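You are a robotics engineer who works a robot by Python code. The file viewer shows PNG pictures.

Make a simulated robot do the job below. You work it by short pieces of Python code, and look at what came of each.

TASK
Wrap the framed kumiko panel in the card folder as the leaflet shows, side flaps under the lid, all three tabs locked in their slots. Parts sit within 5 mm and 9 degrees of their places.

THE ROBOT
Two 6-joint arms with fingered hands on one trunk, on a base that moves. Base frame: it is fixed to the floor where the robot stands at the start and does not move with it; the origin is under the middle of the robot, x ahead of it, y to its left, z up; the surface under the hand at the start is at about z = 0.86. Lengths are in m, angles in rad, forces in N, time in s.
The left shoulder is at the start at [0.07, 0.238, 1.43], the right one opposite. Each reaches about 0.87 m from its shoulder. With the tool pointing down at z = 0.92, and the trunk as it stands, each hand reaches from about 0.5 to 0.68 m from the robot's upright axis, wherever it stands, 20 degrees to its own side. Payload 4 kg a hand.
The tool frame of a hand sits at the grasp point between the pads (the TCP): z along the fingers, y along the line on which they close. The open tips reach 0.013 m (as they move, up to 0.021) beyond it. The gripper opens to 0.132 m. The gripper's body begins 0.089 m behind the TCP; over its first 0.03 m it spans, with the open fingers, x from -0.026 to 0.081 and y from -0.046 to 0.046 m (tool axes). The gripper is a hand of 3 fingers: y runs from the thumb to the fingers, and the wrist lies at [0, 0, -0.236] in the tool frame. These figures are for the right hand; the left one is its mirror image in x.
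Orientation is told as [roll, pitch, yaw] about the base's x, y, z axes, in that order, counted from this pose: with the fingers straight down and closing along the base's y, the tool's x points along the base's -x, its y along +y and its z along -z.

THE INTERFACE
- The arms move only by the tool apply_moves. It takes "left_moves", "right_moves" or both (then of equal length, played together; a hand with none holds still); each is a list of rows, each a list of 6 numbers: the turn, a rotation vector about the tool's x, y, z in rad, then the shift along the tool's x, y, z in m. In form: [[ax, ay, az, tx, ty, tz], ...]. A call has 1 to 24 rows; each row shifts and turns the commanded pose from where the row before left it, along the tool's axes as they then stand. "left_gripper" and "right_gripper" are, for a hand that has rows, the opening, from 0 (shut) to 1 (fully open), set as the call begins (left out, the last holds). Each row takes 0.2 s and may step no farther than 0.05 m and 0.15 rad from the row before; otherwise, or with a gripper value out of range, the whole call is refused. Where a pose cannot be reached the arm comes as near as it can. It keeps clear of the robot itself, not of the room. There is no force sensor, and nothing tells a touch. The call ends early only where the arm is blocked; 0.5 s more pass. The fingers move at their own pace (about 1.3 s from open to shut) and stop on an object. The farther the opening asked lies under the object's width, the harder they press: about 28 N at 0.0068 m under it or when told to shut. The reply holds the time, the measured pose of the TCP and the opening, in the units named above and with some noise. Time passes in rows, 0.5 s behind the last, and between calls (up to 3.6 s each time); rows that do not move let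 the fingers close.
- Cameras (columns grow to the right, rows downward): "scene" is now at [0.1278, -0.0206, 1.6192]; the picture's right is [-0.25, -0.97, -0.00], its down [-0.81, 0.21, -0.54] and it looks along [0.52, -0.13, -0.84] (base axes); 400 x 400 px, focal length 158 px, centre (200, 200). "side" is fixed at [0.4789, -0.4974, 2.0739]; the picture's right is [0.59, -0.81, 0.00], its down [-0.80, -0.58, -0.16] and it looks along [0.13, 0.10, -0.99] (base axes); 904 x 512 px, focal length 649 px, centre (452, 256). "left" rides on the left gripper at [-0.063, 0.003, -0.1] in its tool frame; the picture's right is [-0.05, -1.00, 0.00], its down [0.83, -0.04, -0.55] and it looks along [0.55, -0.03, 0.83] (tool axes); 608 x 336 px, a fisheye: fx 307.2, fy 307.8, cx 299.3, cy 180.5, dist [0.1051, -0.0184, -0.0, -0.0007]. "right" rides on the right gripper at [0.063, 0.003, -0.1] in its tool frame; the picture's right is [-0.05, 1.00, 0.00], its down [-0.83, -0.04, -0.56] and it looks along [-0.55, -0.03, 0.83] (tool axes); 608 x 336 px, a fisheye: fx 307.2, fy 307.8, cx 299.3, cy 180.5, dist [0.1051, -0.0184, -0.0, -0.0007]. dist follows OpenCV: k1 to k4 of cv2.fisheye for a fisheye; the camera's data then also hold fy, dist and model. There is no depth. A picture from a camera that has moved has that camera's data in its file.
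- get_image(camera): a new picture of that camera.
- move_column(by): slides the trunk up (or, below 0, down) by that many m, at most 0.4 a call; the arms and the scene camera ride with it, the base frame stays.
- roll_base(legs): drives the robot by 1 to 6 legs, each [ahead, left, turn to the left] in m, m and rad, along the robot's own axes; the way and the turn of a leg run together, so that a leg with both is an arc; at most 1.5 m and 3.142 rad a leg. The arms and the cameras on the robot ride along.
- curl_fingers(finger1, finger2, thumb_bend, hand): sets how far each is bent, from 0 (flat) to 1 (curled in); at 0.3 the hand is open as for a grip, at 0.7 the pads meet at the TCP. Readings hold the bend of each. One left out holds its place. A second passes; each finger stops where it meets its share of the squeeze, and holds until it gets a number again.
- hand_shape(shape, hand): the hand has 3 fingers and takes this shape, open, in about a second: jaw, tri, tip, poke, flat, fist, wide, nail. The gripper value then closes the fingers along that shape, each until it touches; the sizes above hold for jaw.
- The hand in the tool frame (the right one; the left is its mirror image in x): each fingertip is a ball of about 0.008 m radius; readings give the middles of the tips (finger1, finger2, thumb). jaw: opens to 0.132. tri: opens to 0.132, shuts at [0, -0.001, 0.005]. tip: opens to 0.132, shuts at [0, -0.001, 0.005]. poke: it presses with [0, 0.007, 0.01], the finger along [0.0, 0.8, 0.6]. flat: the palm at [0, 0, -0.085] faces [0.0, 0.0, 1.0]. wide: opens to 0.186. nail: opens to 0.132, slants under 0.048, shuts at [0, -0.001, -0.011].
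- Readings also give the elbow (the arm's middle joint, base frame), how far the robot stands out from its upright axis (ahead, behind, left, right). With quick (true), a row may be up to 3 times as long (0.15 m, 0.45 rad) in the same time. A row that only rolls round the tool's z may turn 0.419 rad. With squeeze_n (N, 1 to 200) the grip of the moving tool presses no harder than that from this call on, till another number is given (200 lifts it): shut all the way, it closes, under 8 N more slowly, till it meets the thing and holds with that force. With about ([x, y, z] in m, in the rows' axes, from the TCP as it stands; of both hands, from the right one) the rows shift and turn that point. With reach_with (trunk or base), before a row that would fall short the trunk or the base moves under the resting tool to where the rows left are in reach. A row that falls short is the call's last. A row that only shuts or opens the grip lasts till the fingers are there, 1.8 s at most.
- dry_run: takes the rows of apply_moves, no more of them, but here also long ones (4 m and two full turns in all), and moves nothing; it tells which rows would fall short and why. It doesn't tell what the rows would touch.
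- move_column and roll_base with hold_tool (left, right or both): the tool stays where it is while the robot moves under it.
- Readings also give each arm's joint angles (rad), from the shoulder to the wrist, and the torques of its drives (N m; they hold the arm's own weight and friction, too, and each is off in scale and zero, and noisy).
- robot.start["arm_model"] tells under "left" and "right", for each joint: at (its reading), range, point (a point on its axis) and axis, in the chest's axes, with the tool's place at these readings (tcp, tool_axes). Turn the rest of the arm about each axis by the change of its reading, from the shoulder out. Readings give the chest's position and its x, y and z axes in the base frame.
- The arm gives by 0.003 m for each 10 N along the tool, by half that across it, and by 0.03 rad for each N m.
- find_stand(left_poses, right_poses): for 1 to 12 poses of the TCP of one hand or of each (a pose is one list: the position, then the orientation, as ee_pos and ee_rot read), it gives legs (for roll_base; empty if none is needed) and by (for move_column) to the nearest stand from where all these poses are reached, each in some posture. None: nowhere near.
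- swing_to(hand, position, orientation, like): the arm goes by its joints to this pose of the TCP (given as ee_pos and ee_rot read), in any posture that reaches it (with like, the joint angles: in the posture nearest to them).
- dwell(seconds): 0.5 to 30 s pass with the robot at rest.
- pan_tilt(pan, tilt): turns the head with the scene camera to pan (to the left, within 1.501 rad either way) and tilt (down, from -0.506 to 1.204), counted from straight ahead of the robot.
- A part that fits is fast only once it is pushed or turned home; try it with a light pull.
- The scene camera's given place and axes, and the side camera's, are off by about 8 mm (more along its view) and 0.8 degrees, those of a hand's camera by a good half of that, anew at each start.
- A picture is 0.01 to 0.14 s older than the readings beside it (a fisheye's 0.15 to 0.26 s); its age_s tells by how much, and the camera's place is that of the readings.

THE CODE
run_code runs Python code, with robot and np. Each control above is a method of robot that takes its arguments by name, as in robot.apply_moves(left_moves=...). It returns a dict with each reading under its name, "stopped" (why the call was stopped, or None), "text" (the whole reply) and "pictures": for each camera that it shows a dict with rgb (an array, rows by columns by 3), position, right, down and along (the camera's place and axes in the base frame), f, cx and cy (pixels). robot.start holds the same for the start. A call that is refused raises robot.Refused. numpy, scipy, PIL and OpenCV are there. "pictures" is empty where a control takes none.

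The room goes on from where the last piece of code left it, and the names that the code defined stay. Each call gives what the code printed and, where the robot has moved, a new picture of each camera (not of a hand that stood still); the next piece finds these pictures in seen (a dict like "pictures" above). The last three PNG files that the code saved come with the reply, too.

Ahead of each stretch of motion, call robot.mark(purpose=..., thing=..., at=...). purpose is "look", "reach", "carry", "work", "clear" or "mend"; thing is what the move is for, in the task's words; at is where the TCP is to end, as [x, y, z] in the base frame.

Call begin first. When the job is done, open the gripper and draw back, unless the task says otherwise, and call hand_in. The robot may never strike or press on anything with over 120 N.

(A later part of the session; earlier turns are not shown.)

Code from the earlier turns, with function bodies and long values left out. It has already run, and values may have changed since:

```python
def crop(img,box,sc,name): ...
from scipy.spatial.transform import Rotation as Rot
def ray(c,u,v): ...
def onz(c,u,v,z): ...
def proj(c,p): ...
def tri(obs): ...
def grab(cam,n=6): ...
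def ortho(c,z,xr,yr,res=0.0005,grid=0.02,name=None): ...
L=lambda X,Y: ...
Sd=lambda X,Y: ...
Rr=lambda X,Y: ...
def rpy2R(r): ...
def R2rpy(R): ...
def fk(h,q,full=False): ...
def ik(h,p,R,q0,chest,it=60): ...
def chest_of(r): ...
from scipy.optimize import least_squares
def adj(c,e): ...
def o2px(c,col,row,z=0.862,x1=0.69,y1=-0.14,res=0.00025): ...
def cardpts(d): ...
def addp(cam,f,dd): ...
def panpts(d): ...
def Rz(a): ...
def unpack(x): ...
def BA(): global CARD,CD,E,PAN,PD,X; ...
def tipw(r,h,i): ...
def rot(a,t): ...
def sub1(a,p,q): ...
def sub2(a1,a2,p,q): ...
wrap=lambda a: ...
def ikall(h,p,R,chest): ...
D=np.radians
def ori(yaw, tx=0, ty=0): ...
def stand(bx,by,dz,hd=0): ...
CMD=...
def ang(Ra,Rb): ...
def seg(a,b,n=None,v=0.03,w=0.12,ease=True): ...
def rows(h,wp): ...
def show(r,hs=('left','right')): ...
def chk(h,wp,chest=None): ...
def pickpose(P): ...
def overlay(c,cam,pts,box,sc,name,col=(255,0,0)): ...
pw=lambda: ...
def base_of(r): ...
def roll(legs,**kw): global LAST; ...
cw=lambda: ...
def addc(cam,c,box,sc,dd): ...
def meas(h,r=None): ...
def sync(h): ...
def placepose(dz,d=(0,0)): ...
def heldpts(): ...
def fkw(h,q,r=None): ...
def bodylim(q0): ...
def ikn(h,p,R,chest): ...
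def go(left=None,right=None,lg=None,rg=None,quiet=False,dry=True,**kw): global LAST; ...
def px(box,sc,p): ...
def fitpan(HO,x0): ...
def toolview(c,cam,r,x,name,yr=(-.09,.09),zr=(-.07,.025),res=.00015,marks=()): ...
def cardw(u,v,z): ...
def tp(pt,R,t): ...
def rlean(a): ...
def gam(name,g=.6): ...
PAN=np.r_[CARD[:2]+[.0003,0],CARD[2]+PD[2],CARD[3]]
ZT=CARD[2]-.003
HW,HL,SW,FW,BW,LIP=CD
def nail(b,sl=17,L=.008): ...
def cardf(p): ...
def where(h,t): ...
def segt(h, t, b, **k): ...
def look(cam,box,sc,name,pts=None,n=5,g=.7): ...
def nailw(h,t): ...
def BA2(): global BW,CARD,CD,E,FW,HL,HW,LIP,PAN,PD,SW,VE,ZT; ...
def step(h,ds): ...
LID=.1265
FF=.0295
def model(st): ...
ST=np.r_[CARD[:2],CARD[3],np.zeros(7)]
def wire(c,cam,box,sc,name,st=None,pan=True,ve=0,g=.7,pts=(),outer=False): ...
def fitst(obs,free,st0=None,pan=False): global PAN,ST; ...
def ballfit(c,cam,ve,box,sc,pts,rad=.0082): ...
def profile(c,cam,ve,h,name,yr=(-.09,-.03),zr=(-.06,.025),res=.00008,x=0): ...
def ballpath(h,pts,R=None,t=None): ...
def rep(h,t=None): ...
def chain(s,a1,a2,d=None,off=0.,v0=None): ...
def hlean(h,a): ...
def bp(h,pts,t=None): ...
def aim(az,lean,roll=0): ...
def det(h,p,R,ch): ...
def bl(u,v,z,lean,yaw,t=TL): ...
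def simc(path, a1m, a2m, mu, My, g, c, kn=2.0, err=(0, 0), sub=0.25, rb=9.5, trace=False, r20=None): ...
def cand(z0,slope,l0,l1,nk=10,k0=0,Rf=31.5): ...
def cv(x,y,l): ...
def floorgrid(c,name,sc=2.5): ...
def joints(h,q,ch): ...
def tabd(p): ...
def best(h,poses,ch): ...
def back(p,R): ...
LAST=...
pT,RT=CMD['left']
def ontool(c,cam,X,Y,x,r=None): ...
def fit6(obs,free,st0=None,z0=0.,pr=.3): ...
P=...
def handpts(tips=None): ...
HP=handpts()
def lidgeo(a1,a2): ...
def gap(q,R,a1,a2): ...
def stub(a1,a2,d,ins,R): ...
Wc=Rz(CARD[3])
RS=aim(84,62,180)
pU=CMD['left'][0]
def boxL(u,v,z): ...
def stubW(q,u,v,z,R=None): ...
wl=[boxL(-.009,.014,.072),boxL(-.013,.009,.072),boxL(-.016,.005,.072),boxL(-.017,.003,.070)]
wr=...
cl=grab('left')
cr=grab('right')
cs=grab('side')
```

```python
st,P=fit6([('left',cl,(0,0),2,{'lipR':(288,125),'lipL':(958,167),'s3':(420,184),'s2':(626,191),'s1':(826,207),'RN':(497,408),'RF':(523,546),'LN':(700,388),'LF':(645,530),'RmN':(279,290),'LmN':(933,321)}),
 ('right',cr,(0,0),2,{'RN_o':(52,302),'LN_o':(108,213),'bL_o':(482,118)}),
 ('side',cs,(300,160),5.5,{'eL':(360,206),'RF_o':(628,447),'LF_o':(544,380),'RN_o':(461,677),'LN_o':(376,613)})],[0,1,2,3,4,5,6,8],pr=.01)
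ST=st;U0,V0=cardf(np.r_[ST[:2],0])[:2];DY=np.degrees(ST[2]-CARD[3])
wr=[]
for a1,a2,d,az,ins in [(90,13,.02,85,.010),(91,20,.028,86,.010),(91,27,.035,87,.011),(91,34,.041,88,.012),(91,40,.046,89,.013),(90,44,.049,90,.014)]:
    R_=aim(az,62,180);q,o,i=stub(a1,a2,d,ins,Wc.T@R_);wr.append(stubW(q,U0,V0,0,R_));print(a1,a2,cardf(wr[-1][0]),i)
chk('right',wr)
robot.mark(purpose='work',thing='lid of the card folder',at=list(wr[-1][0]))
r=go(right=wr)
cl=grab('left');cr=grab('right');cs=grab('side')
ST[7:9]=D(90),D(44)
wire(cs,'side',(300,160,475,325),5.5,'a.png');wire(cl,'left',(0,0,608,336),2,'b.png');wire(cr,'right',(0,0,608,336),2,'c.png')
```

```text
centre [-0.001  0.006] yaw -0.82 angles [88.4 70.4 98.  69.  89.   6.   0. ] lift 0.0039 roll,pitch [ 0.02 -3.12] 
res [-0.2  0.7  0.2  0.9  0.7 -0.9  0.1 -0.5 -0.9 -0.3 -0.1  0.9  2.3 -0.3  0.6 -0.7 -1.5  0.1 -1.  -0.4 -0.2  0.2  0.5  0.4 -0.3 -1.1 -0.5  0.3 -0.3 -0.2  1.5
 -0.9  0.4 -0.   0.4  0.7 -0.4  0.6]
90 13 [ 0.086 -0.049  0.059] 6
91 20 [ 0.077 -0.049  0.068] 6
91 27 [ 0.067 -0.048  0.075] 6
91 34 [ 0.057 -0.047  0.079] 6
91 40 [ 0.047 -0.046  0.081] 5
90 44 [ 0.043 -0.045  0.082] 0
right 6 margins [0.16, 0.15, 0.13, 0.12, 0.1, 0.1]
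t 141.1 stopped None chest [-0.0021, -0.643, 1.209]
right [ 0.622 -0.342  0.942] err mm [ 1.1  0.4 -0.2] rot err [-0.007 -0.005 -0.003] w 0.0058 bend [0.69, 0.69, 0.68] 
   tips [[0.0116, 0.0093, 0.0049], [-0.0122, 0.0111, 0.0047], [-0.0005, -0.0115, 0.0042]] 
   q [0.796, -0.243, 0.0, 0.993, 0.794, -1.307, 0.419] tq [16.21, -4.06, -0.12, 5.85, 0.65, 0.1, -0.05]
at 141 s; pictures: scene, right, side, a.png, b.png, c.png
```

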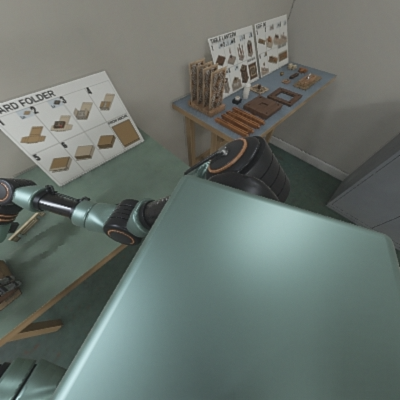

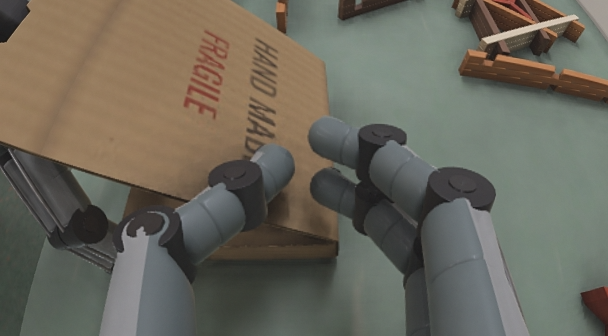

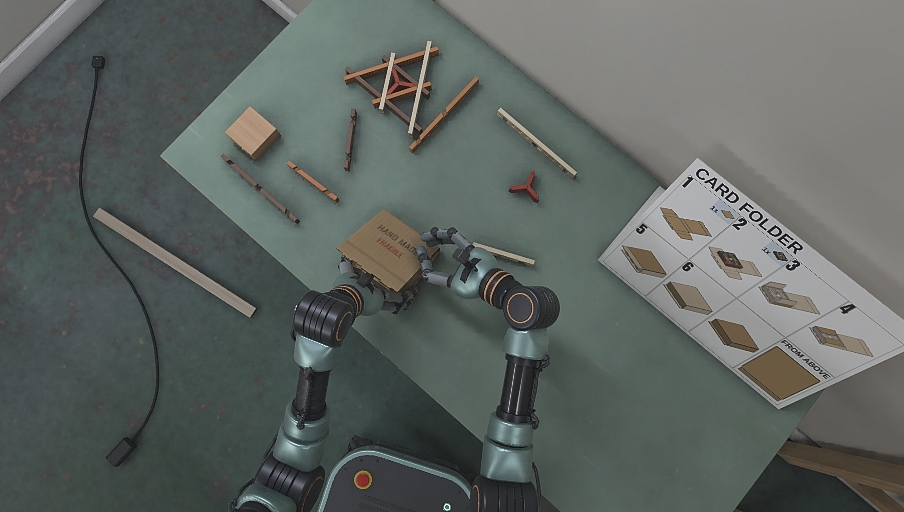

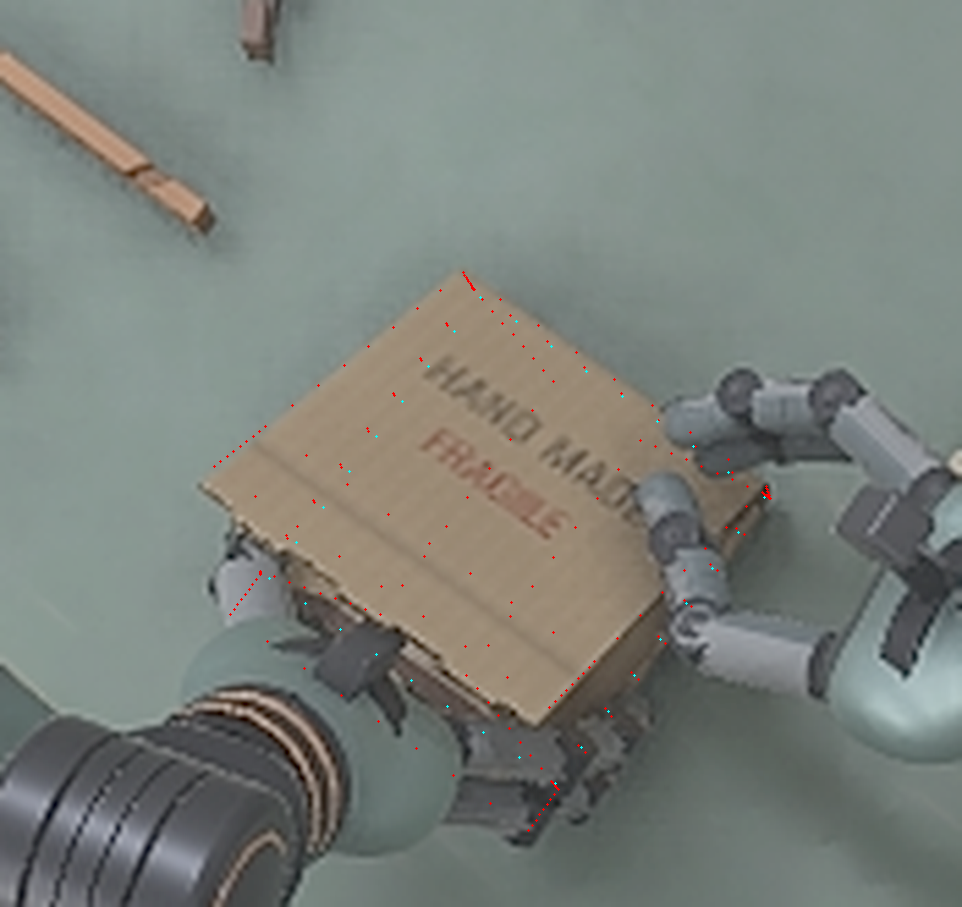

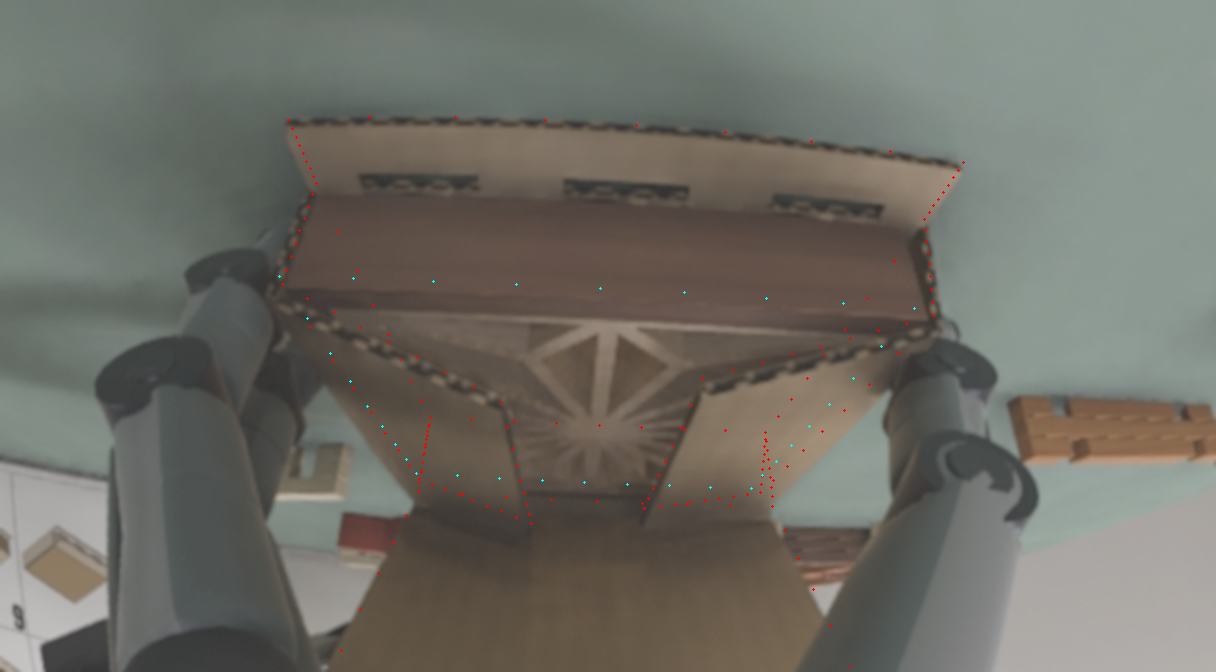

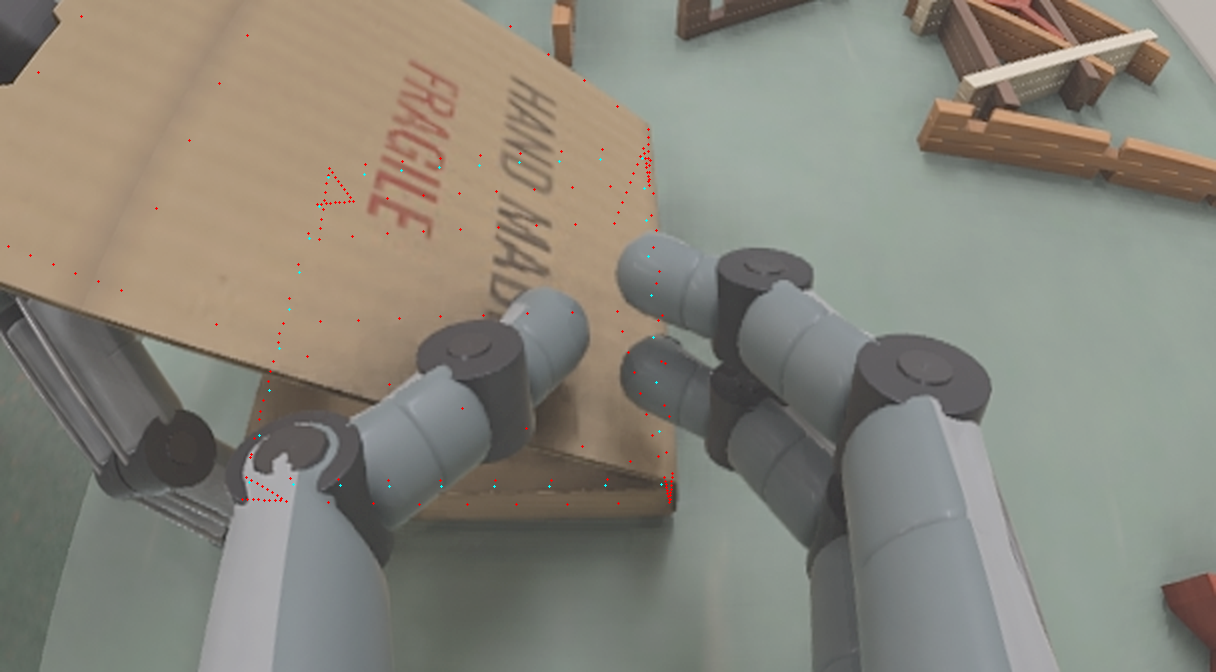

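```python
st,P=fit6([('left',cl,(0,0),2,{'lipR':(288,125),'lipL':(960,168),'s3':(420,184),'s2':(626,191),'s1':(826,207),'RN':(503,402),'RF':(529,539),'LN':(700,389),'LF':(644,526),'RmN':(279,290),'LmN':(933,321)}),
 ('right',cr,(0,0),2,{'cL_o':(647,123),'cR_o':(672,480),'dR_o':(78,305),'bR_o':(672,514)}),
 ('side',cs,(300,160),5.5,{'eL_o':(198,487),'eR_o':(540,724),'dL_o':(252,444),'dR_o':(587,677),'cL_o':(462,269)})],[0,1,2,3,4,5,6,7,8],pr=.02)
def handpts(w):
    y=w/2+.0085;ch_=[[(0,-y,.0045),(0,-y-.001,-.02),(0,-.060,-.05),(0,-.028,-.09)]]+[[(s,y,.005),(s,y+.001,-.02),(s,.060,-.05),(s,.028,-.09)] for s in (.012,-.012)]
    return np.array([np.r_[np.array(c[i])+(np.array(c[i+1])-c[i])*t,.0083+.001*min(1,i+t)] for c in ch_ for i in range(3) for t in np.linspace(0,1,8)])
HP=handpts(.085);TR=np.array([0,-.051,.0045])
for ro in (172,188): print(ro,aim(95,62,ro)[:,1])
```

```text
centre [-0.     0.005] yaw -0.8 angles [88.9 71.9 98.3 68.6 93.8 40.9  0. ] lift 0.0035 roll,pitch [ 0.04 -2.51] 
res [-0.4  0.9 -0.1  0.4  0.7 -1.   0.3 -0.6 -0.4 -0.5 -0.4  0.5  1.1 -0.7  0.5 -0.5 -0.8  0.8 -0.3  0.  -0.2  0.5  0.1  0.5  0.2  0.2 -0.2 -0.  -0.  -1.   0.7
 -0.2 -0.4  0.6  0.6 -0.4 -0.4  0.1  0.1  0.2]
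172 [0.978 0.171 0.123]
188 [ 0.992  0.041 -0.123]
at 141 s; pictures: none, as the robot has not moved
```

```python
ST=st;U0,V0=cardf(np.r_[ST[:2],0])[:2];DY=np.degrees(ST[2]-CARD[3])
def thumbq(a1,a2,d,ins,R):
    e1,e2,C=lidgeo(a1,a2);n=np.array([e2[1],-e2[0]]);f=lambda o:np.insert(C+d*e2+o*n,1,ins)-R@TR
    o=.05
    while gap(f(o),R,a1,a2)[0]>0 and o>0:o-=.0002
    return f(o),o,gap(f(o),R,a1,a2)[1]
def rlid(a1,a2,d,ins,az,ro=188,dz=0,ln=62):
    R_=aim(az,ln,ro);q,o,i=thumbq(a1,a2,d,ins,Wc.T@R_);return stubW(q,U0,V0,dz,R_),o,i
tgt,o,i=rlid(96,42,.086,.018,93,dz=.005);print(cardf(tgt[0]),o,i)
wr=seg(CMD['right'],tgt,n=3,ease=False);chk('right',wr)
fin=[rlid(94,a2,d,ins,az) for a2,d,ins,az in [(48,.087,.018,93),(56,.088,.019,94),(64,.088,.02,95),(72,.088,.021,96),(79,.088,.022,97),(84,.088,.022,97)]]
chk('right',[f[0] for f in fin]);print([(round(f[1],4),f[2]) for f in fin]);print([cardf(fin[-1][0][0]+fin[-1][0][1]@np.array(t)) for t in (TR,(-.012,.051,.005),(.012,.051,.005))])
robot.mark(purpose='work',thing='lid of the card folder',at=list(wr[-1][0]))
r=go(right=wr,rg=.085/.132,squeeze_n=20);print([cardf(tipw(LAST,'right',i)) for i in range(3)])
cl=grab('left');cr=grab('right');cs=grab('side')
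wire(cs,'side',(300,160,475,325),5.5,'a.png');wire(cl,'left',(0,0,608,336),2,'b.png');wire(cr,'right',(0,0,608,336),2,'c.png')
```

```text
[ 0.053 -0.047  0.098] 0.009400000000000193 0
right 3 margins [0.11, 0.13, 0.15]
right 6 margins [0.14, 0.13, 0.12, 0.12, 0.12, 0.12]
[(0.0094, np.int64(0)), (0.0094, np.int64(0)), (0.0094, np.int64(0)), (0.0094, np.int64(0)), (0.0094, np.int64(0)), (0.0094, np.int64(0))]
[array([-0.027, -0.038,  0.045]), array([ 0.073, -0.038,  0.022]), array([ 0.075, -0.026,  0.043])]
t 142.2 stopped None chest [-0.0021, -0.6429, 1.209]
right [ 0.63  -0.343  0.958] err mm [-0.7  1.1 -0.3] rot err [-0.003 -0.001 -0.002] w 0.0884 bend [0.45, 0.45, 0.42] 
   tips [[0.0117, 0.0497, 0.0067], [-0.0125, 0.0497, 0.0051], [0.0, -0.071, -0.0016]] 
   q [0.888, -0.216, 0.0, 0.881, 0.852, -1.333, 0.517] tq [17.62, -4.11, 0.09, 6.12, 0.5, 0.3, -0.06]
[array([ 0.103, -0.035,  0.099]), array([ 0.1  , -0.048,  0.078]), array([-0.018, -0.046,  0.107])]
at 142 s; pictures: scene, right, side, a.png, b.png, c.png
```

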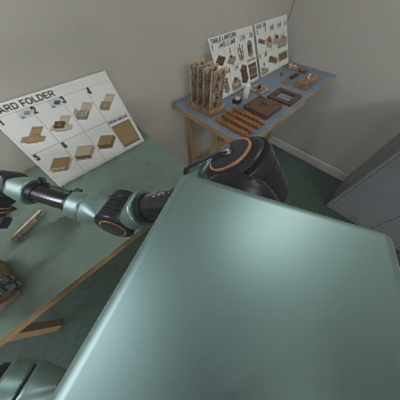

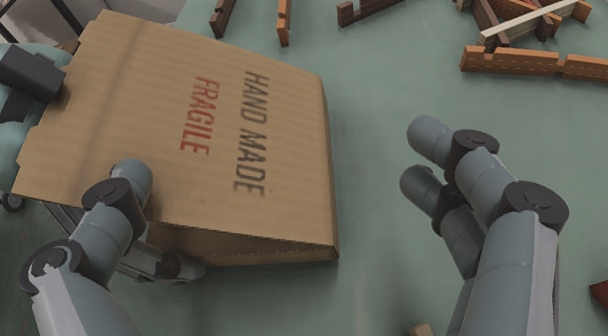

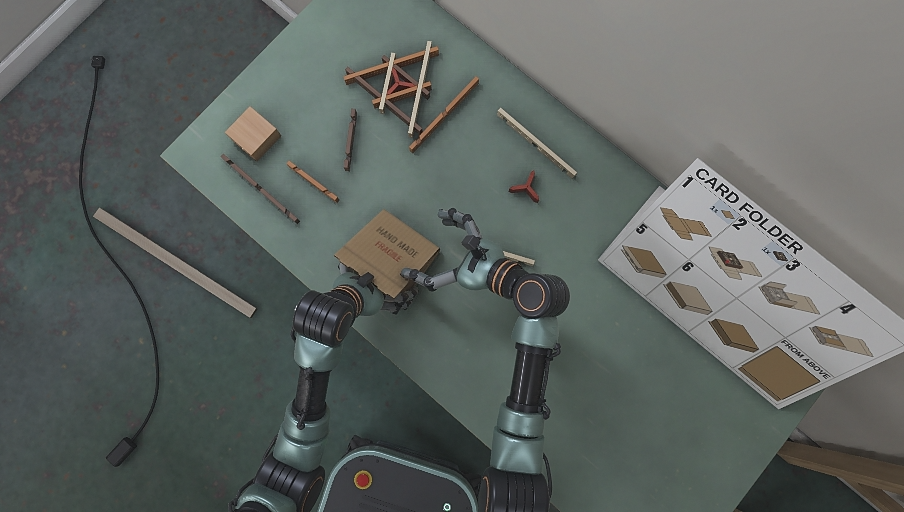

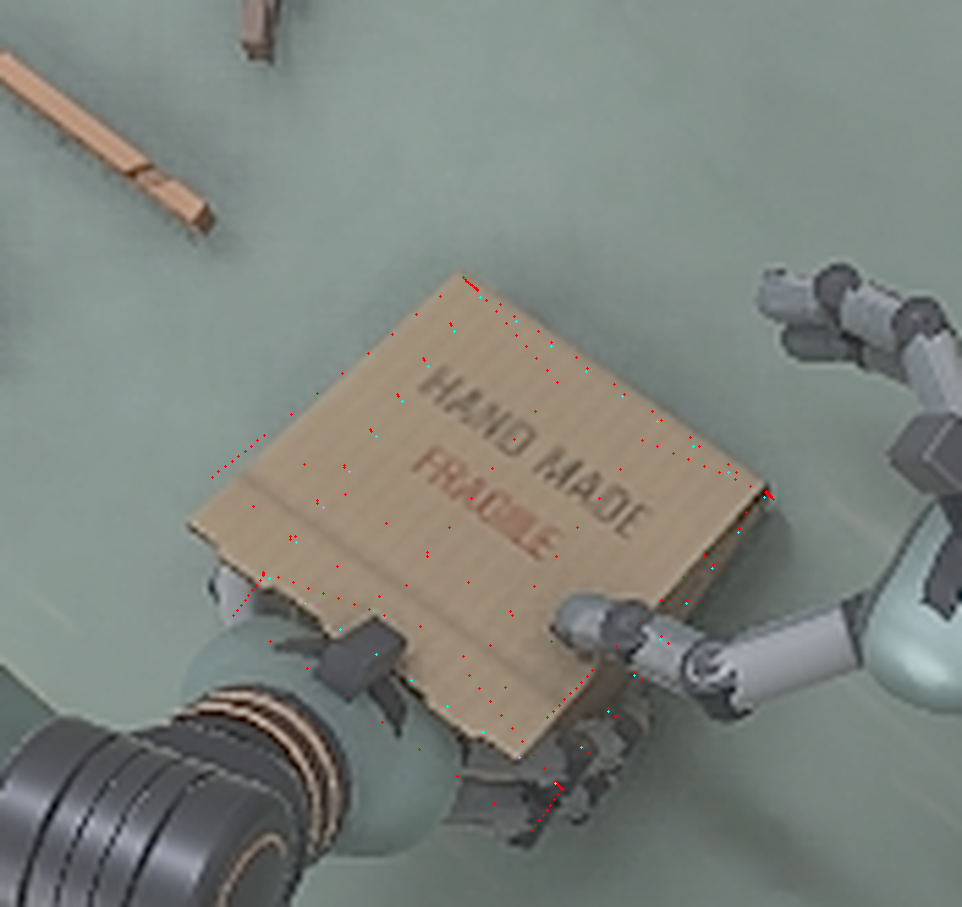

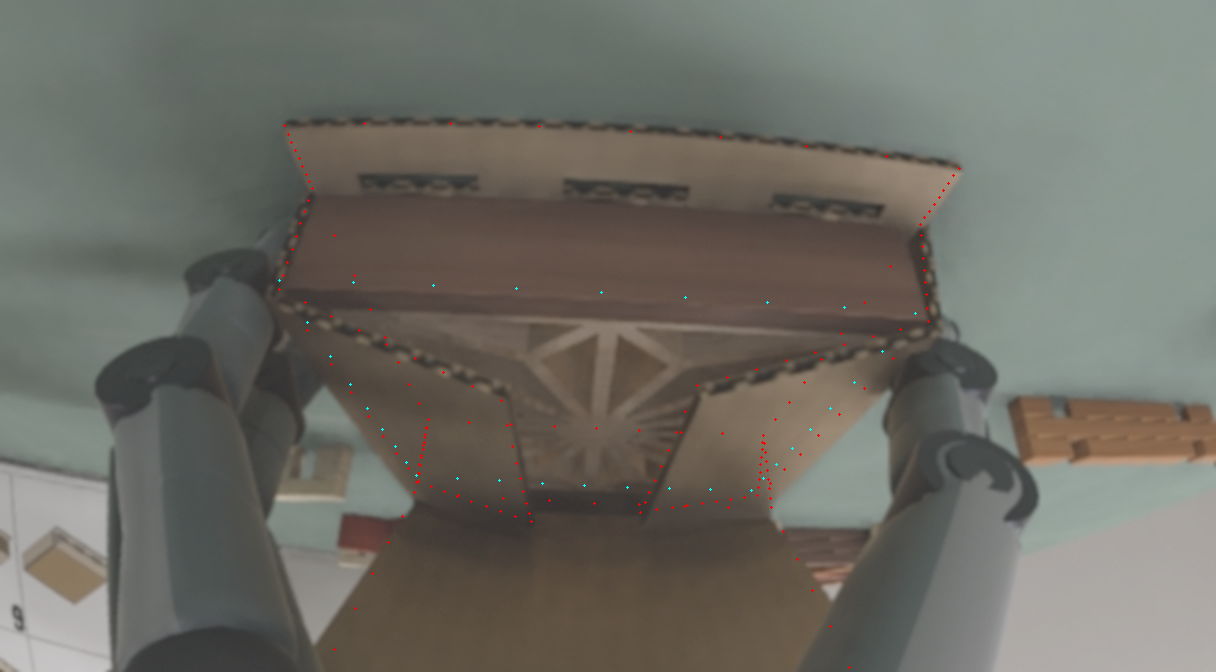

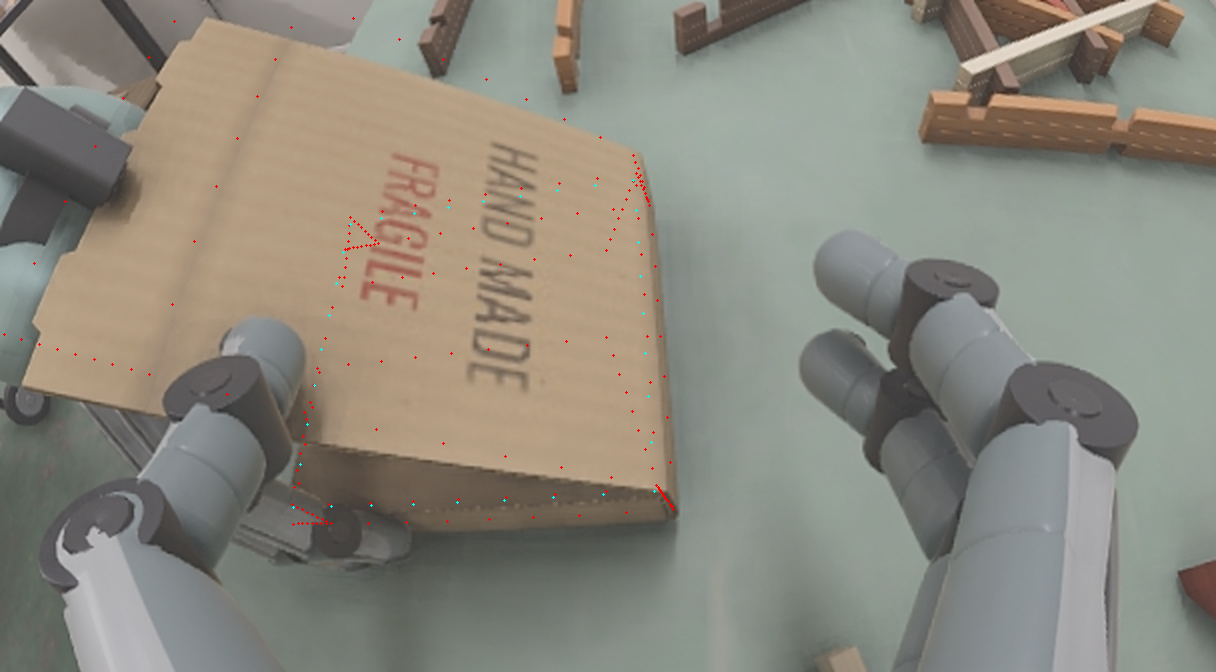

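```python
r=robot.get_image(camera='right');print(r['text'][:900])
cl=grab('left');cr=grab('right');cs=grab('side')
crop(cr['rgb'],(0,0,608,336),2,'c.png');crop(cs['rgb'],(300,160,475,325),5.5,'a.png')
```

```text
taken
at 142 s; pictures: c.png, a.png
```

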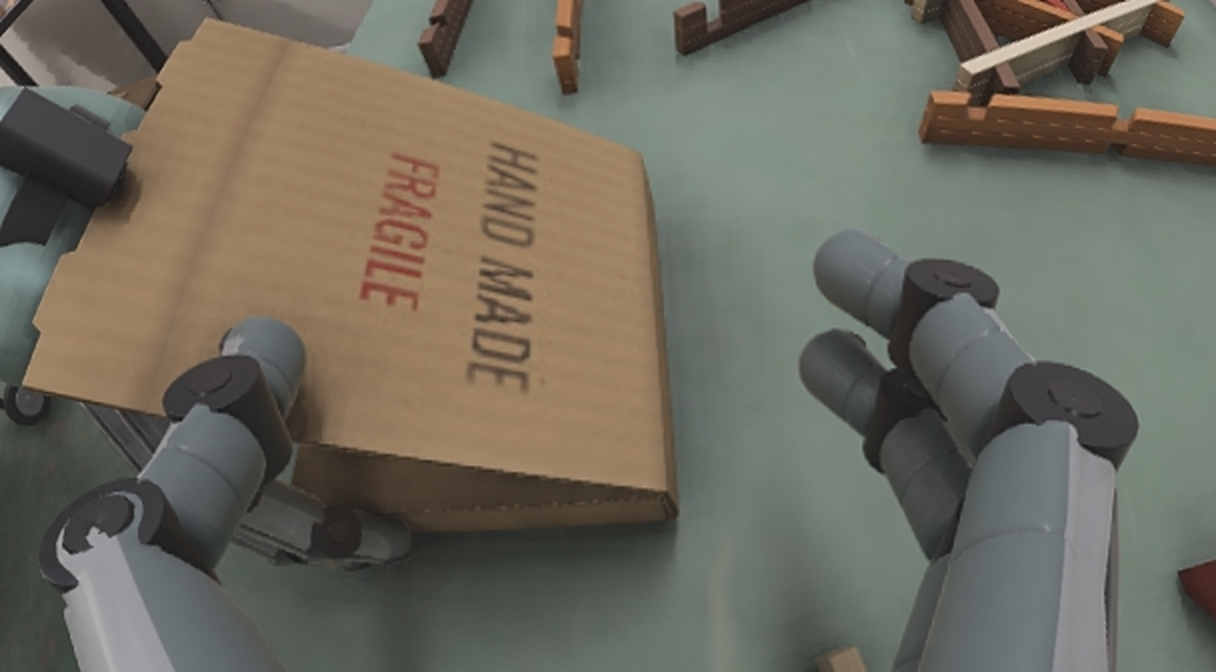

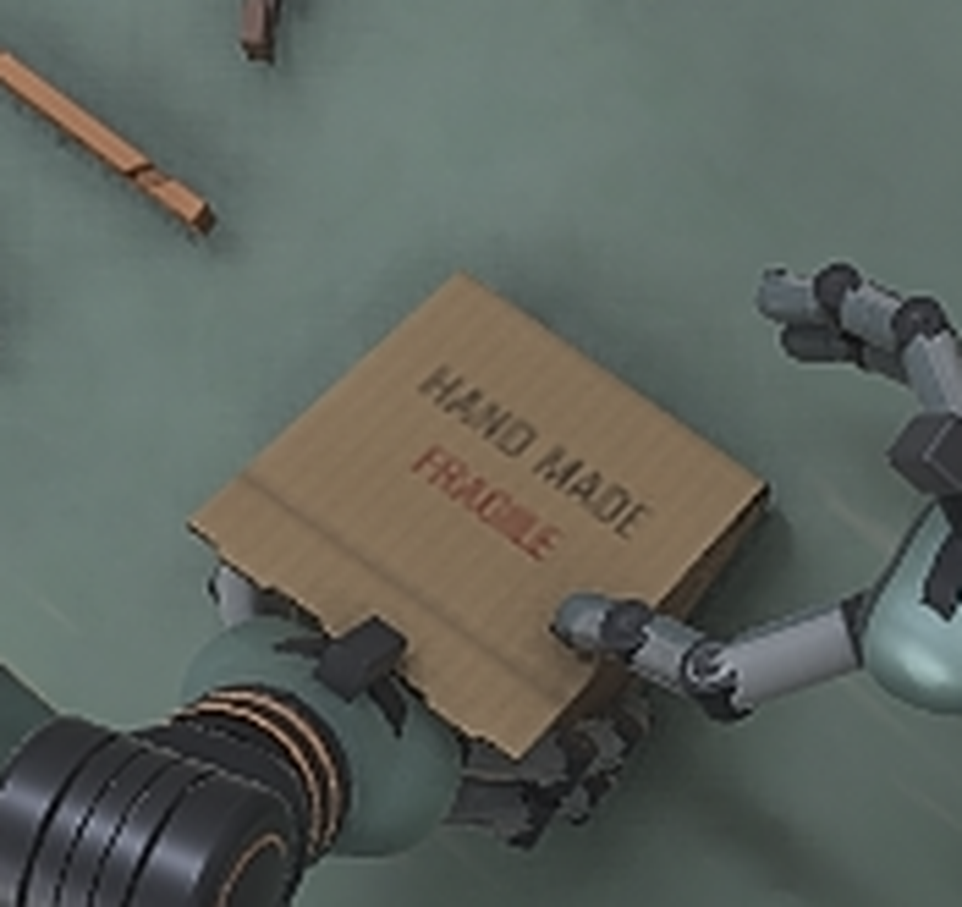

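```python
pL=CMD['left'][0]
wl=[(pL+[0,0,.001],RT),(pL+[0,0,.003],RT)]
for du,dv,dz,az,ln in [(-.008,.003,.005,-1,29),(-.022,.007,.007,-3,28),(-.038,.011,.010,-6,27),(-.053,.015,.014,-9,26),(-.066,.021,.020,-11,25),(-.074,.030,.027,-12,24),(-.077,.038,.033,-12,23),(-.077,.044,.036,-12,22)]:
    wl.append((pL+Wc@[du,dv,dz],aim(DY+az,ln,180)))
pR,RR=CMD['right'];wr=[(pR,RR),(pR+[0,0,-.002],RR),(pR+[0,0,-.006],RR)]
for (u,v,z,az) in [(.049,-.046,.087,93.5),(.045,-.045,.080,94),(.041,-.044,.072,95),(.037,-.042,.064,96),(.034,-.040,.057,96.5),(.032,-.039,.052,97),(.0315,-.038,.050,97)]:
    wr.append((cardw(u,v,ZT+z),aim(az,62,188)))
chk('left',wl);chk('right',wr)
TA=np.array([0,-.071,-.0016])
LP=[np.r_[np.array(a)+(np.array(b)-a)*t,.0095] for s,sg in ((.012,1),(-.012,1),(0,-1)) for c in [[(s,sg*.1025,-.013),(s,sg*.088,-.033),(s,sg*.066,-.057),(s,sg*.028,-.09)]] for a,b in zip(c,c[1:]) for t in np.linspace(0,1,6)]
LP=np.array(LP+[(0,y,z,.029) for y in (-.017,0,.017) for z in np.arange(-.117,-.2,-.01)]+[(-.063,0,-.1,.025)])
for (p,R),(q,Q) in zip(wl,wr):
    t=cardf(q+Q@TA);rel=t[[0,2]]-[.061,.0325];al=np.arctan2(rel[1],-rel[0])-np.arcsin(.0095/np.linalg.norm(rel));e=np.array([-np.cos(al),np.sin(al)])
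    X=np.array([cardf(p+R@h[:3]) for h in LP]);s=np.clip((X[:,[0,2]]-[.061,.0325])@e,0,.159);dd=np.hypot(np.linalg.norm(X[:,[0,2]]-[.061,.0325]-s[:,None]*e,axis=1),np.maximum(0,abs(X[:,1]-V0)-HW))-LP[:,3]
    bx=np.linalg.norm(np.maximum(0,np.c_[abs(X[:,0])-.062,abs(X[:,1]-V0)-.073,X[:,2]-.04]),axis=1)-LP[:,3]
    print('lid',round(np.degrees(al)),'gap lid',round(dd.min()*1e3),'gap box',round(bx.min()*1e3),t)
print(robot.dry_run(left_moves=rows('left',wl),right_moves=rows('right',wr))['text'])
```

```text
left 10 margins [0.03, 0.04, 0.05, 0.07, 0.11, 0.15, 0.1, 0.06, 0.03, 0.01]
right 10 margins [0.15, 0.15, 0.15, 0.14, 0.14, 0.14, 0.14, 0.13, 0.13, 0.13]
lid 39 gap lid 7 gap box 1 [-0.017 -0.047  0.107]
lid 38 gap lid 5 gap box 2 [-0.017 -0.047  0.105]
lid 36 gap lid 9 gap box 6 [-0.017 -0.047  0.101]
lid 33 gap lid 15 gap box 12 [-0.021 -0.047  0.096]
lid 28 gap lid 20 gap box 22 [-0.025 -0.047  0.089]
lid 23 gap lid 18 gap box 31 [-0.029 -0.047  0.081]
lid 18 gap lid 23 gap box 42 [-0.033 -0.046  0.073]
lid 14 gap lid 33 gap box 54 [-0.036 -0.045  0.066]
lid 11 gap lid 32 gap box 63 [-0.038 -0.044  0.061]
lid 10 gap lid 32 gap box 69 [-0.039 -0.043  0.059]
every row is in reach
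left fingertips at the last pose, as now bent (base frame): [[0.437, -0.32, 0.903], [0.459, -0.324, 0.913], [0.474, -0.185, 0.913]]
right fingertips at the last pose, as now bent (base frame): [[0.659, -0.321, 0.912], [0.658, -0.334, 0.891], [0.54, -0.342, 0.919]]
at 142 s; pictures: scene, side
```

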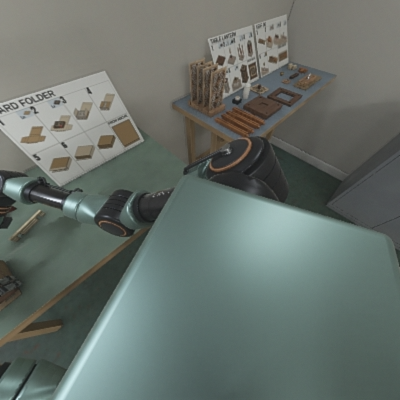

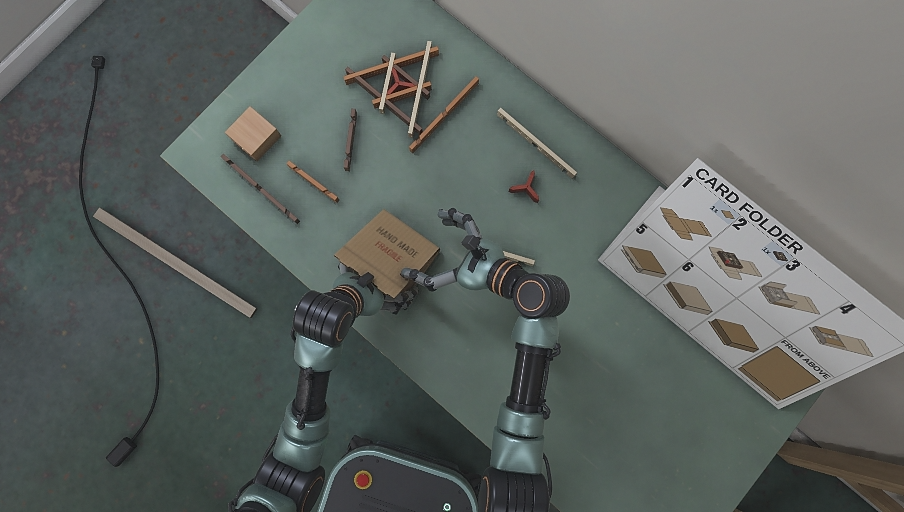

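```python
wl=[(pL+[0,0,.001],RT),(pL+[0,0,.003],RT)]
for du,dv,dz,az,ln in [(-.008,.003,.005,-1,29),(-.022,.007,.007,-3,29),(-.038,.011,.010,-6,28),(-.052,.015,.014,-8,28),(-.062,.020,.019,-9,28),(-.067,.027,.024,-10,28),(-.069,.033,.028,-10,28),(-.069,.037,.030,-10,28)]:
    wl.append((pL+Wc@[du,dv,dz],aim(DY+az,ln,180)))
chk('left',wl)
robot.mark(purpose='work',thing='lid of the card folder',at=list(wr[-1][0]))
r=go(left=wl,right=wr,lg=1.);print([cardf(tipw(LAST,'right',i)) for i in range(3)])
cl=grab('left');cr=grab('right');cs=grab('side')
ST[3:9]=D(85),D(92),D(85),D(92),D(92),D(78)
wire(cs,'side',(300,160,475,325),5.5,'a.png');wire(cl,'left',(0,0,608,336),2,'b.png');wire(cr,'right',(0,0,608,336),2,'c.png')
```

```text
left 10 margins [0.03, 0.04, 0.05, 0.07, 0.11, 0.14, 0.16, 0.15, 0.14, 0.14]
t 145.5 stopped None chest [-0.0012, -0.6411, 1.2088]
left [ 0.467 -0.269  0.908] err mm [ 1.1 -0.7 -0.6] rot err [ 0.    -0.003  0.003] w 0.1861 bend [0.02, 0.02, 0.0] 
   tips [[-0.0116, 0.1018, -0.0129], [0.0121, 0.1013, -0.0129], [-0.0005, -0.1024, -0.0156]] 
   q [0.38, 0.08, 0.0, 1.951, 0.318, -1.873, -1.909] tq [12.47, 2.19, 0.96, 5.32, 0.36, 0.4, -0.07]
right [ 0.61  -0.335  0.911] err mm [0.3 1.1 0.8] rot err [-0.011  0.001 -0.006] w 0.0847 bend [0.45, 0.45, 0.44] 
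   tips [[0.0117, 0.0497, 0.0067], [-0.0125, 0.0497, 0.0051], [0.0005, -0.0527, 0.0036]] 
   q [0.871, -0.229, 0.0, 0.764, 0.878, -1.3, 0.382] tq [16.5, -3.56, -0.09, 6.5, 0.52, 0.24, -0.03]
[array([ 0.081, -0.023,  0.052]), array([ 0.079, -0.036,  0.031]), array([-0.021, -0.036,  0.056])]
at 145 s; pictures: scene, right, left, side, a.png, b.png, c.png
```

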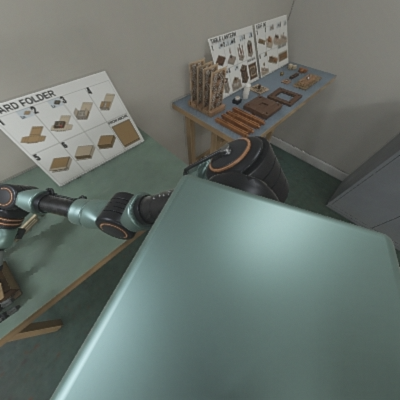

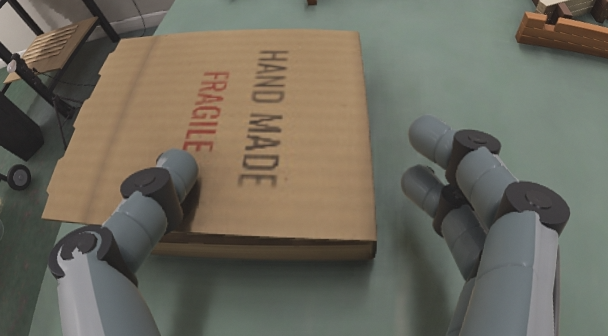

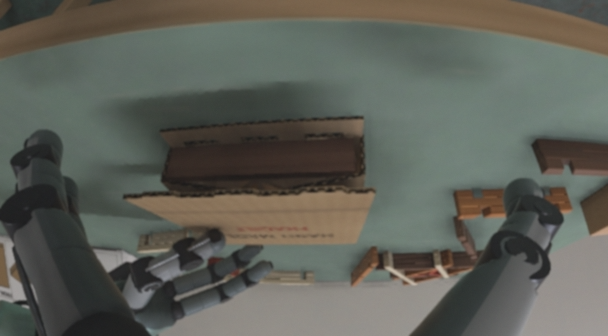

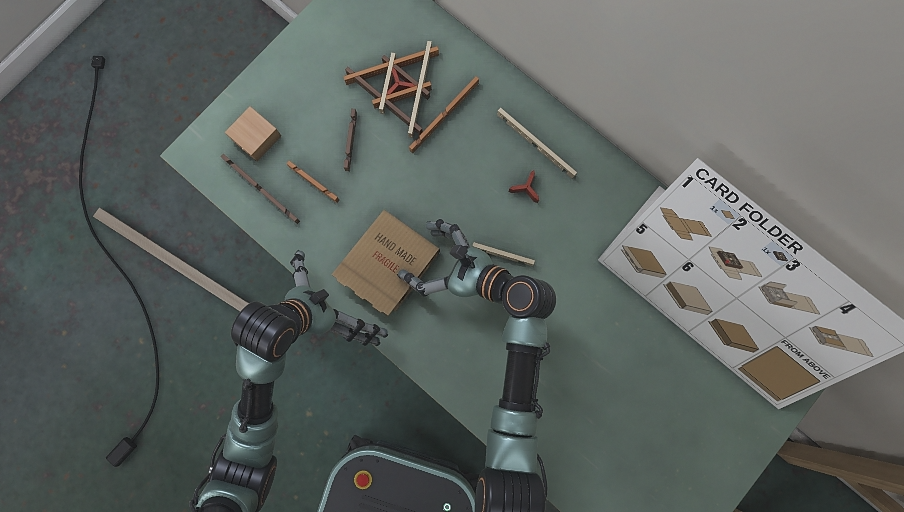

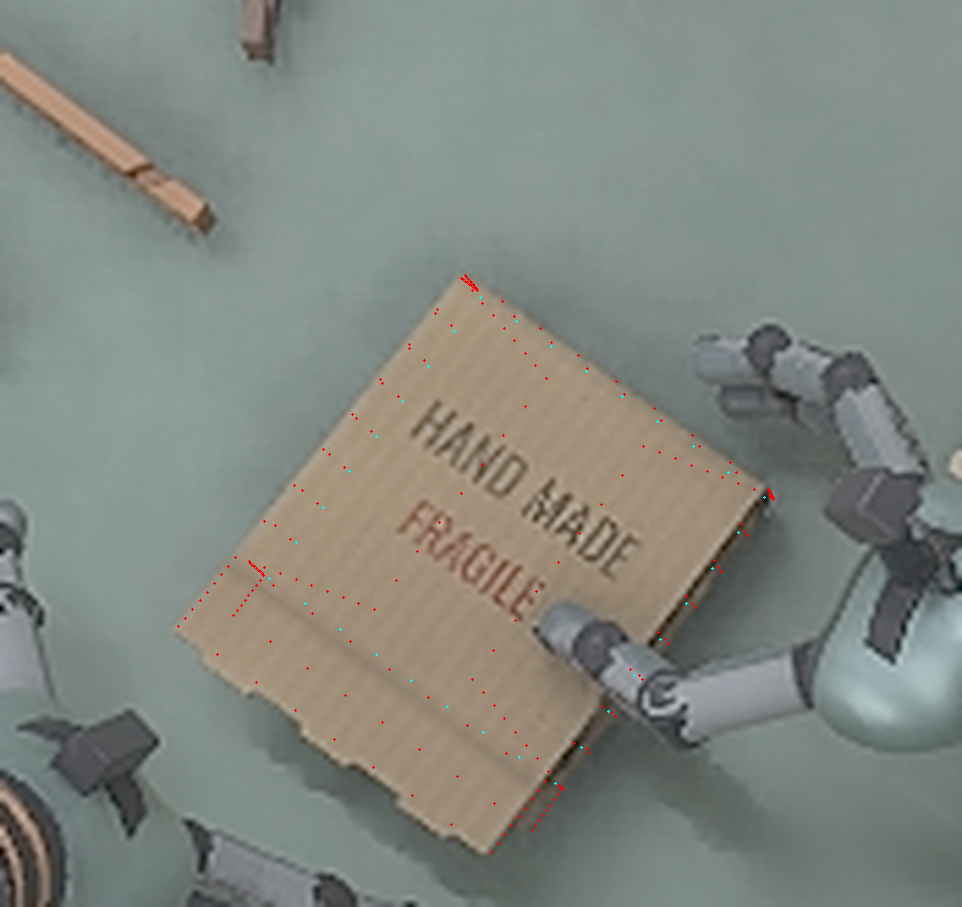

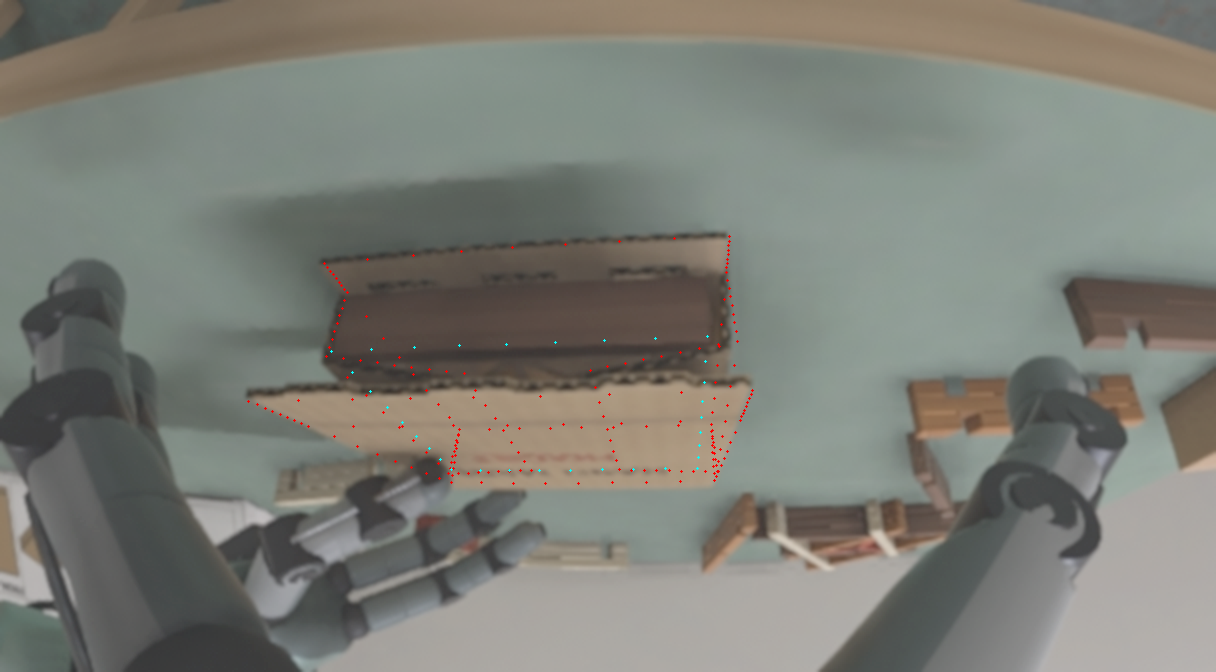

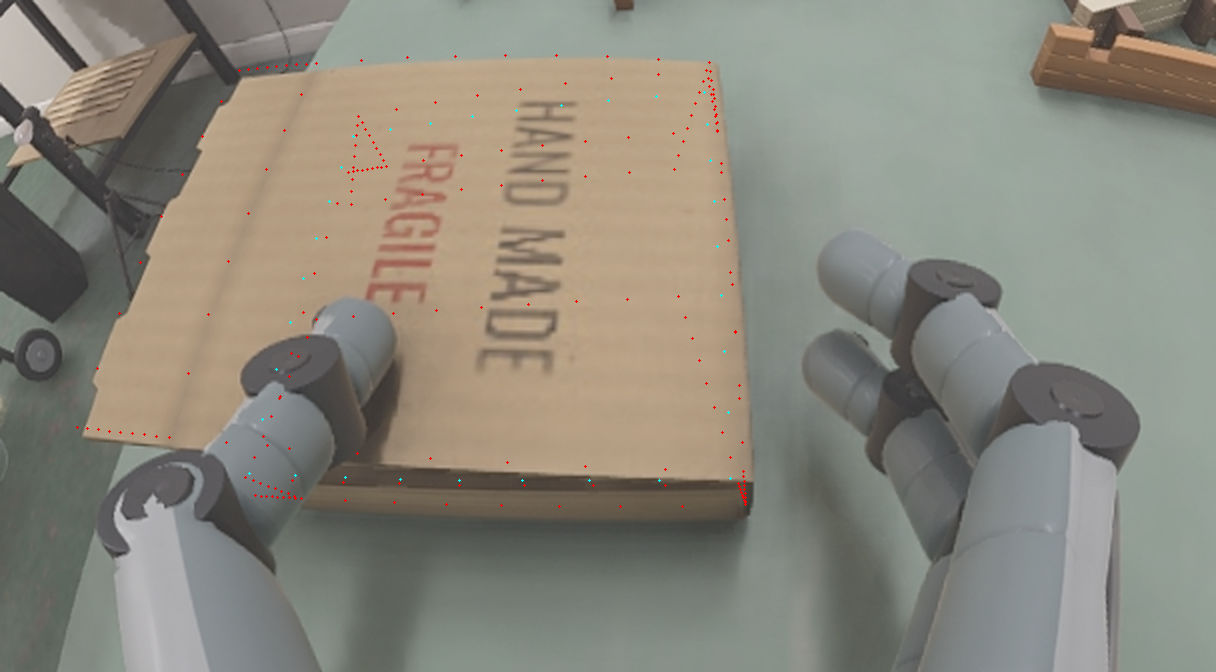

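```python
crop(cl['rgb'],(110,100,400,220),4,'b.png')
st,P=fit6([('left',cl,(0,0),2,{'lipR':(322,264),'lipL':(728,238),'eR_o':(246,397),'eL_o':(752,383),'RmN_o':(323,358),'LmN_o':(730,347),'cL_o':(716,486)}),
 ('right',cr,(0,0),2,{'cL_o':(717,64),'cR_o':(752,481),'dL_o':(310,73),'dR_o':(168,446),'eR_o':(84,434),'eL_o':(241,78),'bR_o':(749,516)}),
 ('side',cs,(300,160),5.5,{'eL_o':(176,629),'eR_o':(485,854),'dL_o':(230,563),'dR_o':(537,787),'cL_o':(460,274),'cR_o':(768,492)})],[0,1,2,3,5,7,8,9],pr=.003)
print({k:cardf(P[k]) for k in ('cR_o','dR_o','eR_o','s2','lipR','bR_o')})
```

```text
centre [-0.001  0.005] yaw -0.87 angles [87.4 92.  93.4 92.  94.3 76.6  1.5] lift -0.0005 roll,pitch [ 0.05 -0.08] 
res [ 0.7 -0.4  0.3 -0.8 -0.3 -0.6  0.1  0.4 -0.1  1.6 -0.  -0.  -1.  -0.3 -0.9 -0.  -0.5 -0.6  3.  -1.8  0.5 -0.  -1.4  1.5 -0.4  0.7 -0.2 -0.1 -0.3  0.5  0.2
  0.7  0.1 -0.2  0.7 -0.2  0.8 -0.  -0.1 -0.7]
{'cR_o': array([ 0.06 , -0.06 ,  0.033]), 'dR_o': array([-0.066, -0.058,  0.053]), 'eR_o': array([-0.095, -0.057,  0.057]), 's2': array([-0.064,  0.006,  0.002]), 'lipR': array([-0.079, -0.058,  0.002]), 'bR_o': array([ 0.061, -0.06 , -0.   ])}
at 145 s; pictures: b.png
```

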